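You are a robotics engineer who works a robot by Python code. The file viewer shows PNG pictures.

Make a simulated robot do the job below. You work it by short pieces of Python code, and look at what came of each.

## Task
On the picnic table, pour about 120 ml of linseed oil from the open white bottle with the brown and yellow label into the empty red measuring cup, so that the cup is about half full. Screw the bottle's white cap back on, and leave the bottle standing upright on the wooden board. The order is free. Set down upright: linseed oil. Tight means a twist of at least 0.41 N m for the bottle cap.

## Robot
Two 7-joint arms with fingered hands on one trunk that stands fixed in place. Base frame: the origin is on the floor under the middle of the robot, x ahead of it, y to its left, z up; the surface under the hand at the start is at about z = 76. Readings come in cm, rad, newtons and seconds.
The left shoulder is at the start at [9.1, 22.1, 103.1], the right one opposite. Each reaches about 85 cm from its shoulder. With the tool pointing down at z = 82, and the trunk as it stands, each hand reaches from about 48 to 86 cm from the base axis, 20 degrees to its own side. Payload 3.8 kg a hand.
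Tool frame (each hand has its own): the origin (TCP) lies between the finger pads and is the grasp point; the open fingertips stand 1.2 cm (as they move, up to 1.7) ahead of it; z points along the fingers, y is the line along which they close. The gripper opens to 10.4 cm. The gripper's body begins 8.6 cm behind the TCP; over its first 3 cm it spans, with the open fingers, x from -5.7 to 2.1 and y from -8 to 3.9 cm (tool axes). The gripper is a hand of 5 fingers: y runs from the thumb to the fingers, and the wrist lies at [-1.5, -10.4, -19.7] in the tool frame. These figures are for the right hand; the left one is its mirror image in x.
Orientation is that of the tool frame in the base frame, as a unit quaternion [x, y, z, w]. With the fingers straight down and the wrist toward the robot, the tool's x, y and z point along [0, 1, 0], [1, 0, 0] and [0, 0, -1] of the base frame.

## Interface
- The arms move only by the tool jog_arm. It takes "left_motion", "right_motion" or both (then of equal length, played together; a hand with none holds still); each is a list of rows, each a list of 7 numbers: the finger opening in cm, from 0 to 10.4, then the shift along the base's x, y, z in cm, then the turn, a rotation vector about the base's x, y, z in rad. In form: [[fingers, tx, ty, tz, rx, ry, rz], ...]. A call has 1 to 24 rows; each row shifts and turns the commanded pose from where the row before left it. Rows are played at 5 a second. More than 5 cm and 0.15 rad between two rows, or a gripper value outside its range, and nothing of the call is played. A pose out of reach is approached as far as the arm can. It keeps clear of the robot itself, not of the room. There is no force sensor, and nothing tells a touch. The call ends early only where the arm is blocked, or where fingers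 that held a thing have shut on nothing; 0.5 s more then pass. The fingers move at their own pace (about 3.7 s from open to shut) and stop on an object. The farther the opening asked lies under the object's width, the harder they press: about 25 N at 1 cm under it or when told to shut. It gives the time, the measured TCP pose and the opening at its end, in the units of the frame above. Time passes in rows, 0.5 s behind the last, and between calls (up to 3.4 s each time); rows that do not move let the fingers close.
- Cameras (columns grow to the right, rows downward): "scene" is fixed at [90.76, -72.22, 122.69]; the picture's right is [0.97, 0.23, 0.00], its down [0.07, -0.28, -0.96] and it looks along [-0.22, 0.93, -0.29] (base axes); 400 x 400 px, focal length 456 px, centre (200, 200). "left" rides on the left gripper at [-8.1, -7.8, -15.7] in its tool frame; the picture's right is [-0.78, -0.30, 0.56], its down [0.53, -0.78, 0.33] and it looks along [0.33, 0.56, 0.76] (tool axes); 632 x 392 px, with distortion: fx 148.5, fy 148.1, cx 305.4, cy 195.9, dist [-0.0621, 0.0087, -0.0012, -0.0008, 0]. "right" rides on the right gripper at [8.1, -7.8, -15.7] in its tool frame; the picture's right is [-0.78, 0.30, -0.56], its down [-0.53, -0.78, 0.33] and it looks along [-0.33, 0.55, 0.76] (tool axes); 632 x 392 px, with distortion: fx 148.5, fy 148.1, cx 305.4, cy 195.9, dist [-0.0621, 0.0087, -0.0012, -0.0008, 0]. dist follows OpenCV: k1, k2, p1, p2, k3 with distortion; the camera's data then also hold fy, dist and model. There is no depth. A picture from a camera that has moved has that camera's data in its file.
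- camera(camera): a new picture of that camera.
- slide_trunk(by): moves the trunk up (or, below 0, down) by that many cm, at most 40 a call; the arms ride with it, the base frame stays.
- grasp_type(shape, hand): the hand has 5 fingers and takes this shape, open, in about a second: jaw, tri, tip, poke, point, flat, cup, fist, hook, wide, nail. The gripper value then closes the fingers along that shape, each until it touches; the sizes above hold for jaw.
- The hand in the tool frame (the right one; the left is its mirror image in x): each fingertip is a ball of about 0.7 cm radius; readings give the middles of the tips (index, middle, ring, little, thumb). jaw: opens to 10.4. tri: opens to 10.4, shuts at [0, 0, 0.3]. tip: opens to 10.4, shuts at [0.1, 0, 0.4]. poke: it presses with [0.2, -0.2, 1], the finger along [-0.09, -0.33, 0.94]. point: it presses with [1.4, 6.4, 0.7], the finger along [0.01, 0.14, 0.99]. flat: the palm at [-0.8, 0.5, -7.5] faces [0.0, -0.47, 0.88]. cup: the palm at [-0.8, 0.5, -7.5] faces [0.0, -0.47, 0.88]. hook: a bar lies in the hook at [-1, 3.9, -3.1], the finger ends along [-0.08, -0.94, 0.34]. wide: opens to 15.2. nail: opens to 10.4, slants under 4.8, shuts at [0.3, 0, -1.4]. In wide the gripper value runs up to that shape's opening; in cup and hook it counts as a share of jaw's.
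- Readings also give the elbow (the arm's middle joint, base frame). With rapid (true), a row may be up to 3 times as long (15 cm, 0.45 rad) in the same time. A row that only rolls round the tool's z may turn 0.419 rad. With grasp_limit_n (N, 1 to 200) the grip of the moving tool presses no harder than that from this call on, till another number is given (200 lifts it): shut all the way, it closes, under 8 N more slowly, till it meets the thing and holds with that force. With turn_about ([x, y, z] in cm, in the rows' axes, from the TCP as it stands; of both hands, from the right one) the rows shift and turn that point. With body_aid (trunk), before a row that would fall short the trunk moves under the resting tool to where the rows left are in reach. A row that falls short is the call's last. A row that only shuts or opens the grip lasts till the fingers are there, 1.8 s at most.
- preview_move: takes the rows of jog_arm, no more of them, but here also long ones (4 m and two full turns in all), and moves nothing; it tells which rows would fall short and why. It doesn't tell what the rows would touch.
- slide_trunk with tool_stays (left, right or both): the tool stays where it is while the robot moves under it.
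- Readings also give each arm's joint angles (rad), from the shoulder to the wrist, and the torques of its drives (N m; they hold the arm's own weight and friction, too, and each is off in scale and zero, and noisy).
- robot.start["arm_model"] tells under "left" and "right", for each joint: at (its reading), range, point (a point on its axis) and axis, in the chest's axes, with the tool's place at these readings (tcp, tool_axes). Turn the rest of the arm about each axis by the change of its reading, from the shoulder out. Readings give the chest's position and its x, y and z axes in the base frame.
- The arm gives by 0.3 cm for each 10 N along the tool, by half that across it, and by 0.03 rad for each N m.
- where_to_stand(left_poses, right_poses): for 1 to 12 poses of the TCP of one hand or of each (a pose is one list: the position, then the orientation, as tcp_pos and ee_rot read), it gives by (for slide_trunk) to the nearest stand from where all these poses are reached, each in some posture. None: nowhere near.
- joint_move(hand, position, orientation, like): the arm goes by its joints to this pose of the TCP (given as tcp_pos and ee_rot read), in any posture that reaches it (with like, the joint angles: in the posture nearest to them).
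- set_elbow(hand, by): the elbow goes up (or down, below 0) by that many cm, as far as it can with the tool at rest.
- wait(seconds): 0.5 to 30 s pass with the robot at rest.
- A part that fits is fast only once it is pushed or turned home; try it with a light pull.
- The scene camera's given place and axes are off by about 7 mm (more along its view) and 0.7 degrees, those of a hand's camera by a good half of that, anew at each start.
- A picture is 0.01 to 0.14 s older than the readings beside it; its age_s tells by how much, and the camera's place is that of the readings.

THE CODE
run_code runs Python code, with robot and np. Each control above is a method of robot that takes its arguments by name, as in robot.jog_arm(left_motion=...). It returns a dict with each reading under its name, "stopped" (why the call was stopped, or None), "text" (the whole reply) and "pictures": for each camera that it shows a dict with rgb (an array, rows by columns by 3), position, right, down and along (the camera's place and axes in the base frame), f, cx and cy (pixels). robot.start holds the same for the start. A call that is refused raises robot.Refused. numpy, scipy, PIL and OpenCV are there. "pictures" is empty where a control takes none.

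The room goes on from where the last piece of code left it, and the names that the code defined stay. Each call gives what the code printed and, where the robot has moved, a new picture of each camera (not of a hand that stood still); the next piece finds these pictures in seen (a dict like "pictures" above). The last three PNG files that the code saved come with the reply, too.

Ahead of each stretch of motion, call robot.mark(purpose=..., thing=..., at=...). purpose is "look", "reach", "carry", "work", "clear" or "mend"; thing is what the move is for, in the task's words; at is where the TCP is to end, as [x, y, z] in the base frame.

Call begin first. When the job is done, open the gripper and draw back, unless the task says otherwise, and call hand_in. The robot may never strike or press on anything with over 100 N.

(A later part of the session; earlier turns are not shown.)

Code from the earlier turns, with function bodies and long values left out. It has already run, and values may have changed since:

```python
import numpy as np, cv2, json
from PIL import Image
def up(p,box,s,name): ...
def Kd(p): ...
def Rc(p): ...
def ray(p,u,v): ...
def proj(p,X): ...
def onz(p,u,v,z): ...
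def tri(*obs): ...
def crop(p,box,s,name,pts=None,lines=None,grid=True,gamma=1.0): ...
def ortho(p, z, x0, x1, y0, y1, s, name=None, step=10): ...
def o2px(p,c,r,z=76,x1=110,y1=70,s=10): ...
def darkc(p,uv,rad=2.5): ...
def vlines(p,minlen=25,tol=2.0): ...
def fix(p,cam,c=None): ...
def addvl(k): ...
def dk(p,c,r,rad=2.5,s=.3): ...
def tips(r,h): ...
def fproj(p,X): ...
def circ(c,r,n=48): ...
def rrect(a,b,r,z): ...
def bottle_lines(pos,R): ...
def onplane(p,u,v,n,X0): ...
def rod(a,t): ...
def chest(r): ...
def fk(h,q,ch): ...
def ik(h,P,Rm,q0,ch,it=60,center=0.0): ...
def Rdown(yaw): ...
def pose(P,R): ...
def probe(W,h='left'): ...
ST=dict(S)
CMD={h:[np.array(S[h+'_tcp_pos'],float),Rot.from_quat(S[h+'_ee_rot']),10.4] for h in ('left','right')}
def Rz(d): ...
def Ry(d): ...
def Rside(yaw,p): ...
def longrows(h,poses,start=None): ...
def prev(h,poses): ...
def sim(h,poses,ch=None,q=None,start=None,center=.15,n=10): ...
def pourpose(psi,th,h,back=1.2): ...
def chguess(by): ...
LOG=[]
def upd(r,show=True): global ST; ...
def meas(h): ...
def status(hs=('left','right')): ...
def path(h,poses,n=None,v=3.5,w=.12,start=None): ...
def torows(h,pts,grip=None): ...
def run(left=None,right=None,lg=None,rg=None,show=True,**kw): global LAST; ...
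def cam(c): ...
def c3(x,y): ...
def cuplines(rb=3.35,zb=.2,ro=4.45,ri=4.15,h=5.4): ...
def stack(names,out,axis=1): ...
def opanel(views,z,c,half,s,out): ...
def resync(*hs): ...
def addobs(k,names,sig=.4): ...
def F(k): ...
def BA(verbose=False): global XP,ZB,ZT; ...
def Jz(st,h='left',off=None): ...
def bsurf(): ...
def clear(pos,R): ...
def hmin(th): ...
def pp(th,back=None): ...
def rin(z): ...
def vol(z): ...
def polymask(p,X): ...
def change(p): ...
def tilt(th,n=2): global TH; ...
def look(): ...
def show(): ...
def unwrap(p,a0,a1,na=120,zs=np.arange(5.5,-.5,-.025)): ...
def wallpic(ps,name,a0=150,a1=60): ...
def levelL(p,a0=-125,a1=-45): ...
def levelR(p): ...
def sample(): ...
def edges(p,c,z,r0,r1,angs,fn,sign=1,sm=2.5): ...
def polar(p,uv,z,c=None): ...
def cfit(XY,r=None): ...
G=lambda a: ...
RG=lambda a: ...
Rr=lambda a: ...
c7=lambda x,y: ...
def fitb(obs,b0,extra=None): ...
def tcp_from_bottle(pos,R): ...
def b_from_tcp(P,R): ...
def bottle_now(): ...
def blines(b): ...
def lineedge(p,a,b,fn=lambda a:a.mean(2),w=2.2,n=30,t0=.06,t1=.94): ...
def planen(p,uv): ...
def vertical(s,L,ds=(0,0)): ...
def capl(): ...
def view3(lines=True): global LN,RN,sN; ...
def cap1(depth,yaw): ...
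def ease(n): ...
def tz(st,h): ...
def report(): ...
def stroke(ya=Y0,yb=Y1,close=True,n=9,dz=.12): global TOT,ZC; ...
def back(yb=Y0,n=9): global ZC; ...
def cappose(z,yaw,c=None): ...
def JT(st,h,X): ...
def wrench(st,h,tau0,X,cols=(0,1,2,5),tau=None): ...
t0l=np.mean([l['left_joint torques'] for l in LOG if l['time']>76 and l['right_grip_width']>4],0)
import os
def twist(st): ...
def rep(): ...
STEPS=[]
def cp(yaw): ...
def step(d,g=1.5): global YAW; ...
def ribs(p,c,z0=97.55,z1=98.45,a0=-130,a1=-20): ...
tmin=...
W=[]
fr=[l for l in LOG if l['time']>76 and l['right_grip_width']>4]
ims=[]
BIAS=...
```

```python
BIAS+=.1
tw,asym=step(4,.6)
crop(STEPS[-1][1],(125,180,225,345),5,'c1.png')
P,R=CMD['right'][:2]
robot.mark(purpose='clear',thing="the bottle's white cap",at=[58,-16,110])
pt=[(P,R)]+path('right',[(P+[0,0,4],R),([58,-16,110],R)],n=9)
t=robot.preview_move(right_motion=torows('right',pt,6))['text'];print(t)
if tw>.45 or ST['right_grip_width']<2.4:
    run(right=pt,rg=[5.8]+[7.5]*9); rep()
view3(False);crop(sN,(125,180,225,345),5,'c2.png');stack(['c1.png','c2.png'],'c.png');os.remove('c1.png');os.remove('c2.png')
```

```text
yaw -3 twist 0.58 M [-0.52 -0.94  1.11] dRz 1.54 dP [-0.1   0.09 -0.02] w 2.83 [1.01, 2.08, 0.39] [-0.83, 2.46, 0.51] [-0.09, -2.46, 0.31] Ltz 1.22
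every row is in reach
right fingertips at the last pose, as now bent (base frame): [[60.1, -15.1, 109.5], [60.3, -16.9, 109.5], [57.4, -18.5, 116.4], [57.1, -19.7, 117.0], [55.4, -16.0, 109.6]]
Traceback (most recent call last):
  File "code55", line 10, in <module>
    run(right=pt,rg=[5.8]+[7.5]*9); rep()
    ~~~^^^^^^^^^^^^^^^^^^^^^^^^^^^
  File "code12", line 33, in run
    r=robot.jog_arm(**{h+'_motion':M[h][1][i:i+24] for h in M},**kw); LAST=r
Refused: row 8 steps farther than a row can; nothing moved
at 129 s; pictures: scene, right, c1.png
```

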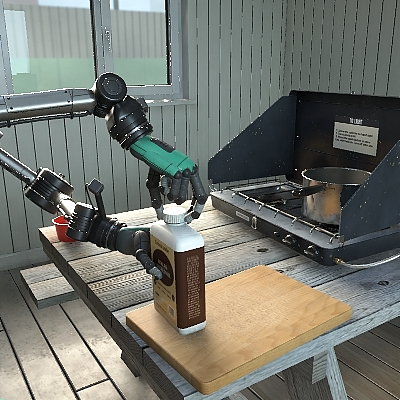

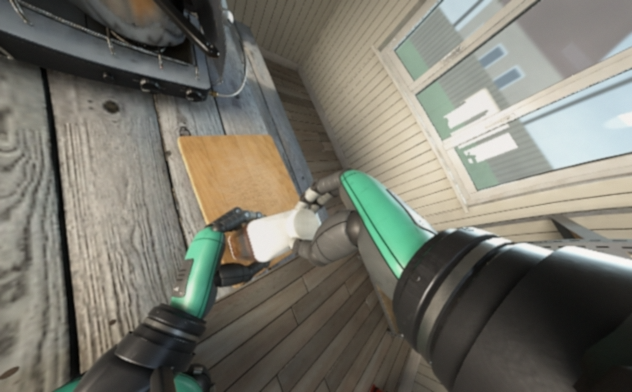

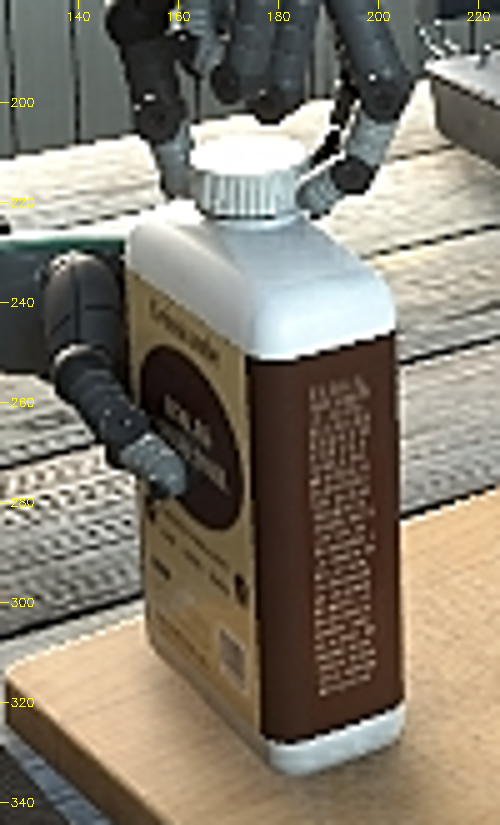

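```python
P,R=CMD['right'][:2]
robot.mark(purpose='clear',thing="the bottle's white cap",at=[58,-16,110])
pt=[(P,R)]+path('right',[(P+[0,0,4],R),([58,-16,110],R)],n=11)
run(right=pt,rg=[5.8]+[7.5]*11); rep()
sN,LN,RN=cam('scene'),cam('left'),cam('right')
crop(sN,(115,180,235,345),6,'a.png');crop(LN,(250,130,410,285),6,'b.png');crop(RN,(160,90,310,230),7,'c.png')
P,R=CMD['left'][:2]; d=Rz(-48).apply([-1,0,0])
for up_ in (5,9,13):
    print(up_);_=sim('left',[(P+d*4+[0,0,up_*.35],R),(P+d*7+[0,0,up_*.65],R),(P+d*10+[0,0,up_],R)],center=0)
```

```text
t 133.4 chest [2.55, -0.04, 110.81]
right [ 57.91 -16.13 109.86] dP [-0.09 -0.13 -0.14] dR deg [-0.08 -0.08 -0.08] grip 7.48 
  q [2.18, 0.794, -1.529, 1.696, -1.77, 1.492, -2.19] tau [9.02, -0.71, 7.56, -1.38, -0.5, -0.14, -0.02] elb [27.19, -40.76, 119.35]
yaw -3 twist -0.03 M [-0.49 -0.15  0.09] dRz -0.08 dP [-0.09 -0.13 -0.14] w 7.48 [0.84, 4.4, 0.46] [-0.8, 4.41, 0.46] [-0.03, -4.46, 0.23] Ltz 0.09
5
[67.5  1.7 89. ] q [ 0.93  0.47 -1.01  1.7  -0.26 -0.94  2.46] err 0.000 marg 0.52 elb [26. 33. 91.] wr [47.  8. 94.] d 45.5
[65.5  3.9 90.5] q [ 0.91  0.57 -0.99  1.83 -0.21 -0.98  2.44] err 0.000 marg 0.55 elb [25. 36. 92.] wr [45. 10. 96.] d 42.6
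[63.5  6.1 92.2] q [ 0.89  0.67 -0.96  1.96 -0.16 -1.01  2.43] err 0.000 marg 0.55 elb [23. 38. 92.] wr [43. 12. 97.] d 39.6
9
[67.5  1.7 90.4] q [ 0.95  0.47 -1.    1.72 -0.22 -0.97  2.43] err 0.000 marg 0.52 elb [26. 33. 91.] wr [47.  8. 96.] d 45.1
[65.5  3.9 93.1] q [ 0.95  0.57 -0.97  1.87 -0.15 -1.02  2.4 ] err 0.000 marg 0.58 elb [25. 36. 92.] wr [45. 10. 98.] d 41.8
[63.5  6.1 96.2] q [ 0.95  0.67 -0.93  2.   -0.06 -1.08  2.36] err 0.000 marg 0.51 elb [24. 38. 94.] wr [ 43.  12. 101.] d 38.5
13
[67.5  1.7 91.8] q [ 0.97  0.48 -1.    1.74 -0.19 -0.99  2.41] err 0.000 marg 0.53 elb [27. 33. 92.] wr [47.  8. 97.] d 44.6
[65.5  3.9 95.7] q [ 0.99  0.57 -0.95  1.9  -0.09 -1.07  2.35] err 0.000 marg 0.60 elb [26. 36. 93.] wr [ 45.  10. 101.] d 41.1
[ 63.5   6.1 100.2] q [ 1.02  0.66 -0.89  2.03  0.04 -1.15  2.3 ] err 0.000 marg 0.48 elb [26. 38. 95.] wr [ 43.  12. 105.] d 37.8
at 133 s; pictures: scene, right, a.png, b.png, c.png
```

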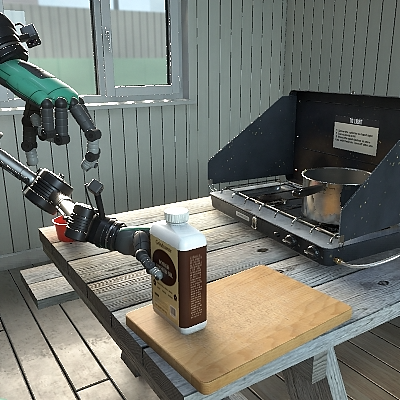

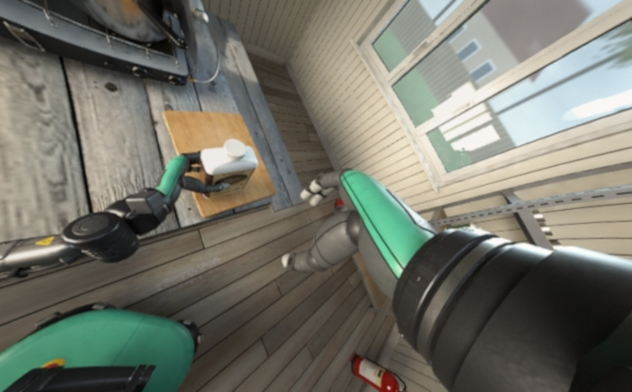

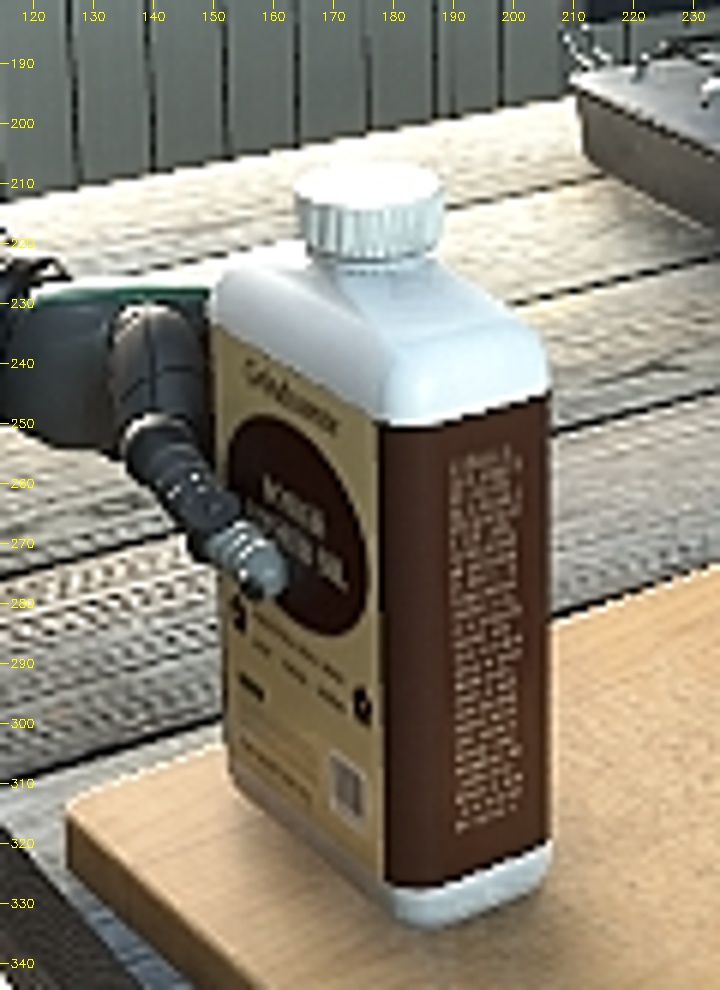

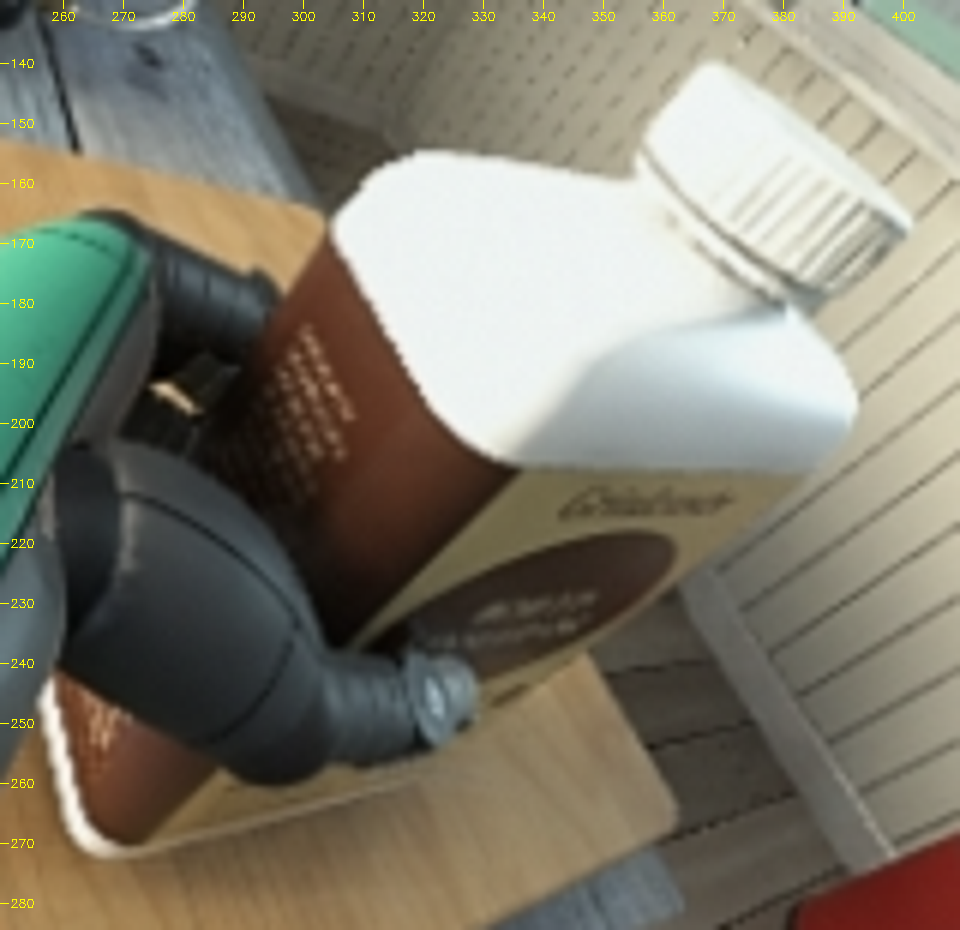

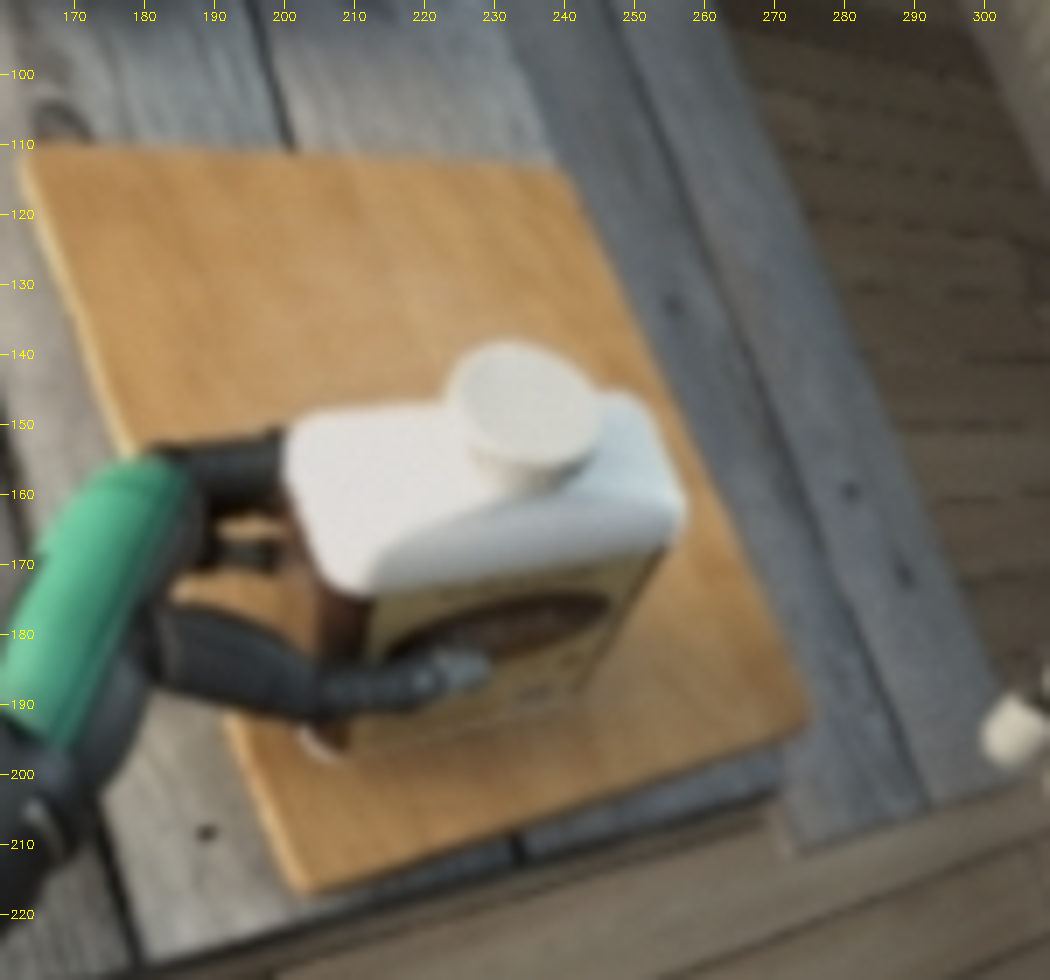

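```python
P,R=CMD['left'][:2]; E=P+d*13+[0,0,12]
pt=[(P,R)]+path('left',[(P+d*6+[0,0,4],R),(E,R)],n=9)
t=robot.preview_move(left_motion=torows('left',pt,8.2))['text'];print(t)
robot.mark(purpose='clear',thing='linseed oil bottle',at=list(map(float,E)))
if 'short' not in t: run(left=pt,lg=[8.2]*4+[10.4]*6)
sN,LN,RN=cam('scene'),cam('left'),cam('right')
crop(sN,(30,150,370,400),4,'a.png',grid=False)
crop(F('s0'),(40,195,100,250),10,'c1.png');crop(sN,(40,195,100,250),10,'c2.png');stack(['c1.png','c2.png'],'b.png');os.remove('c1.png');os.remove('c2.png')
```

```text
every row is in reach
left fingertips at the last pose, as now bent (base frame): [[63.9, 9.9, 99.8], [63.4, 10.3, 98.2], [62.8, 11.0, 96.9], [61.5, 12.1, 95.9], [59.1, 5.5, 99.2]]
t 137.6 chest [2.56, -0.02, 110.83]
left [61.36  8.35 99.22] dP [-0.143 -0.007  0.   ] dR deg [ 0.24 -0.02 -0.03] grip 9.44 
  q [0.967, 0.778, -0.885, 2.131, 0.038, -1.134, 2.346] tau [9.17, 1.93, 5.58, 2.56, -0.84, 0.74, -0.11] elb [23.27, 40.86, 95.18]
at 138 s; pictures: scene, left, a.png, b.png
```

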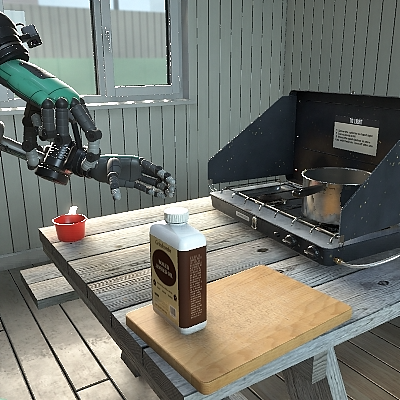

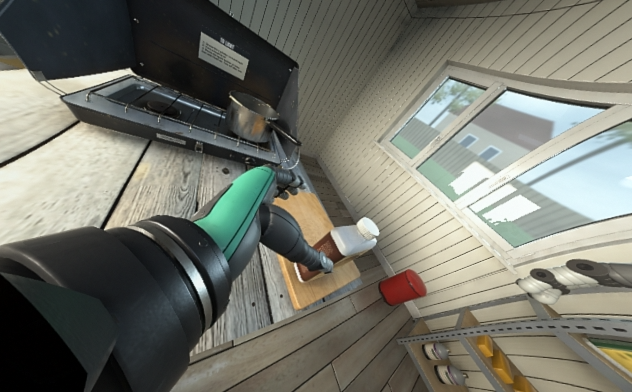

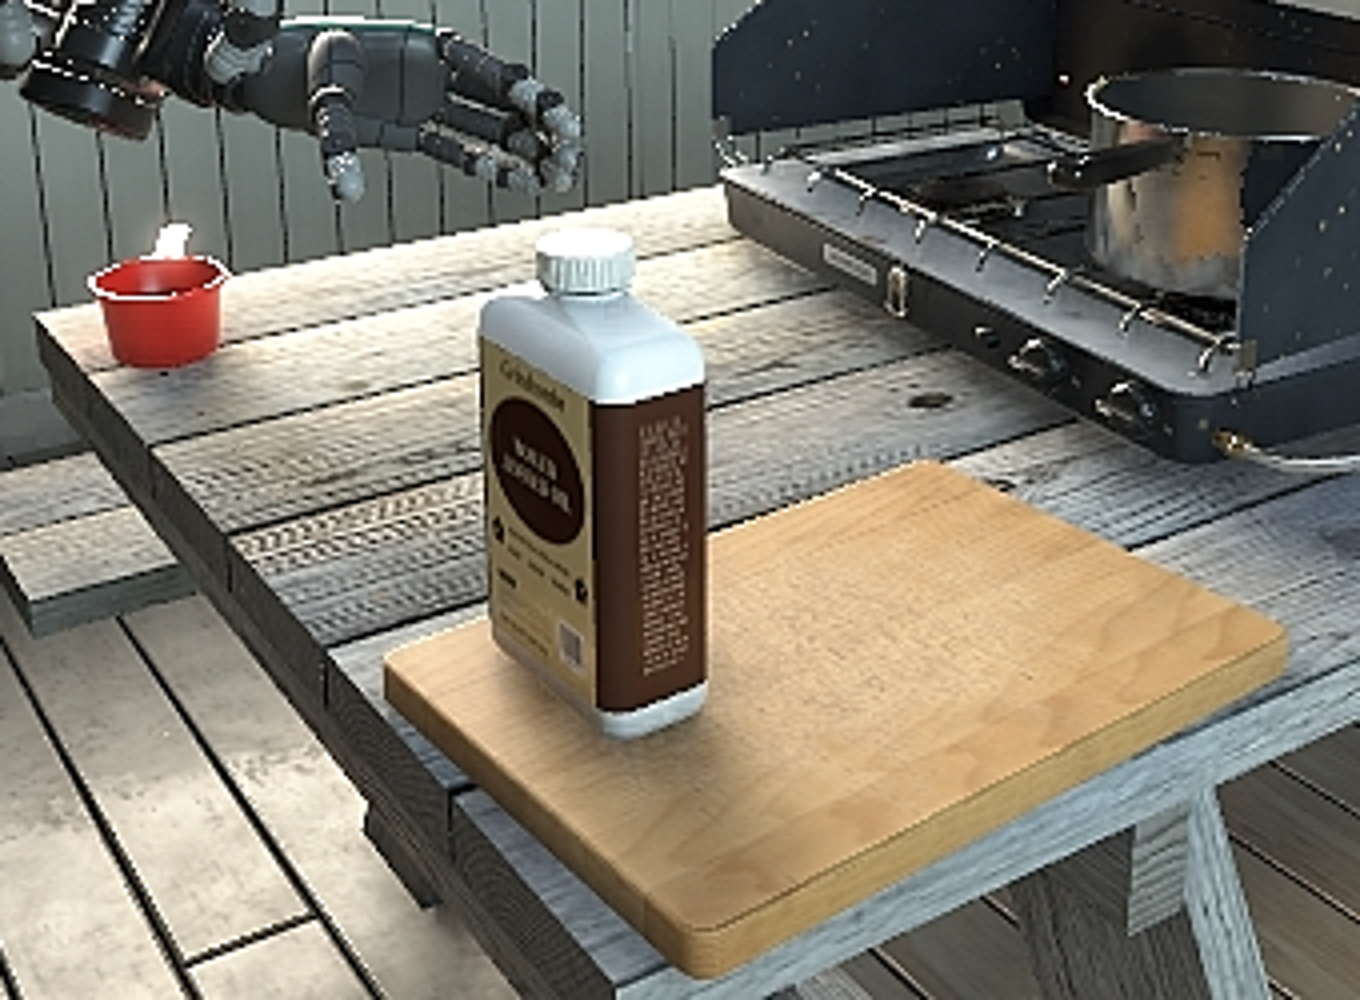

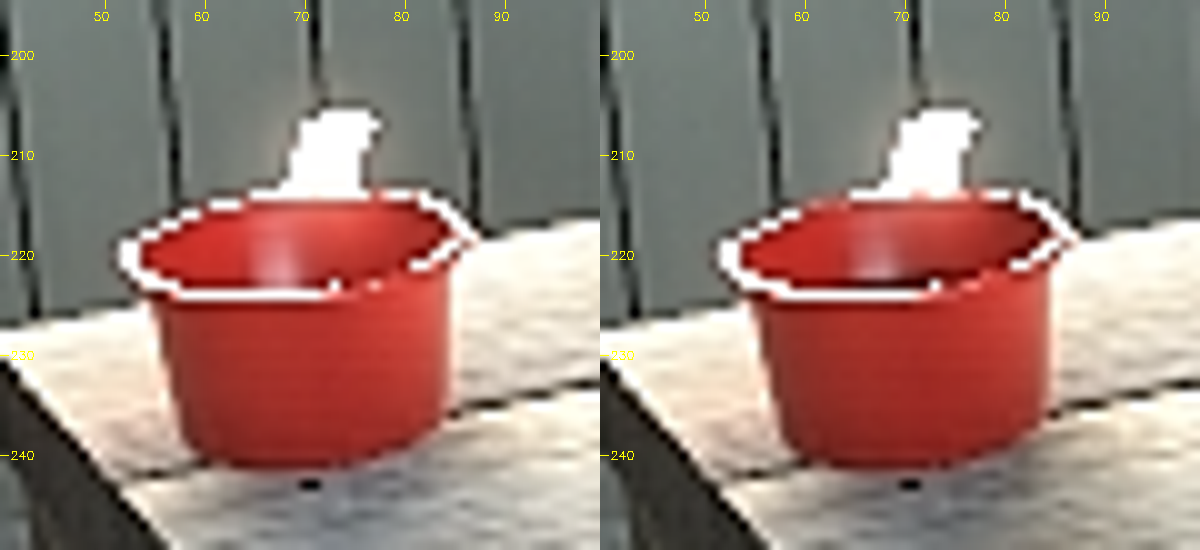

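Request:
hand_in()

```text
Handed in.
```

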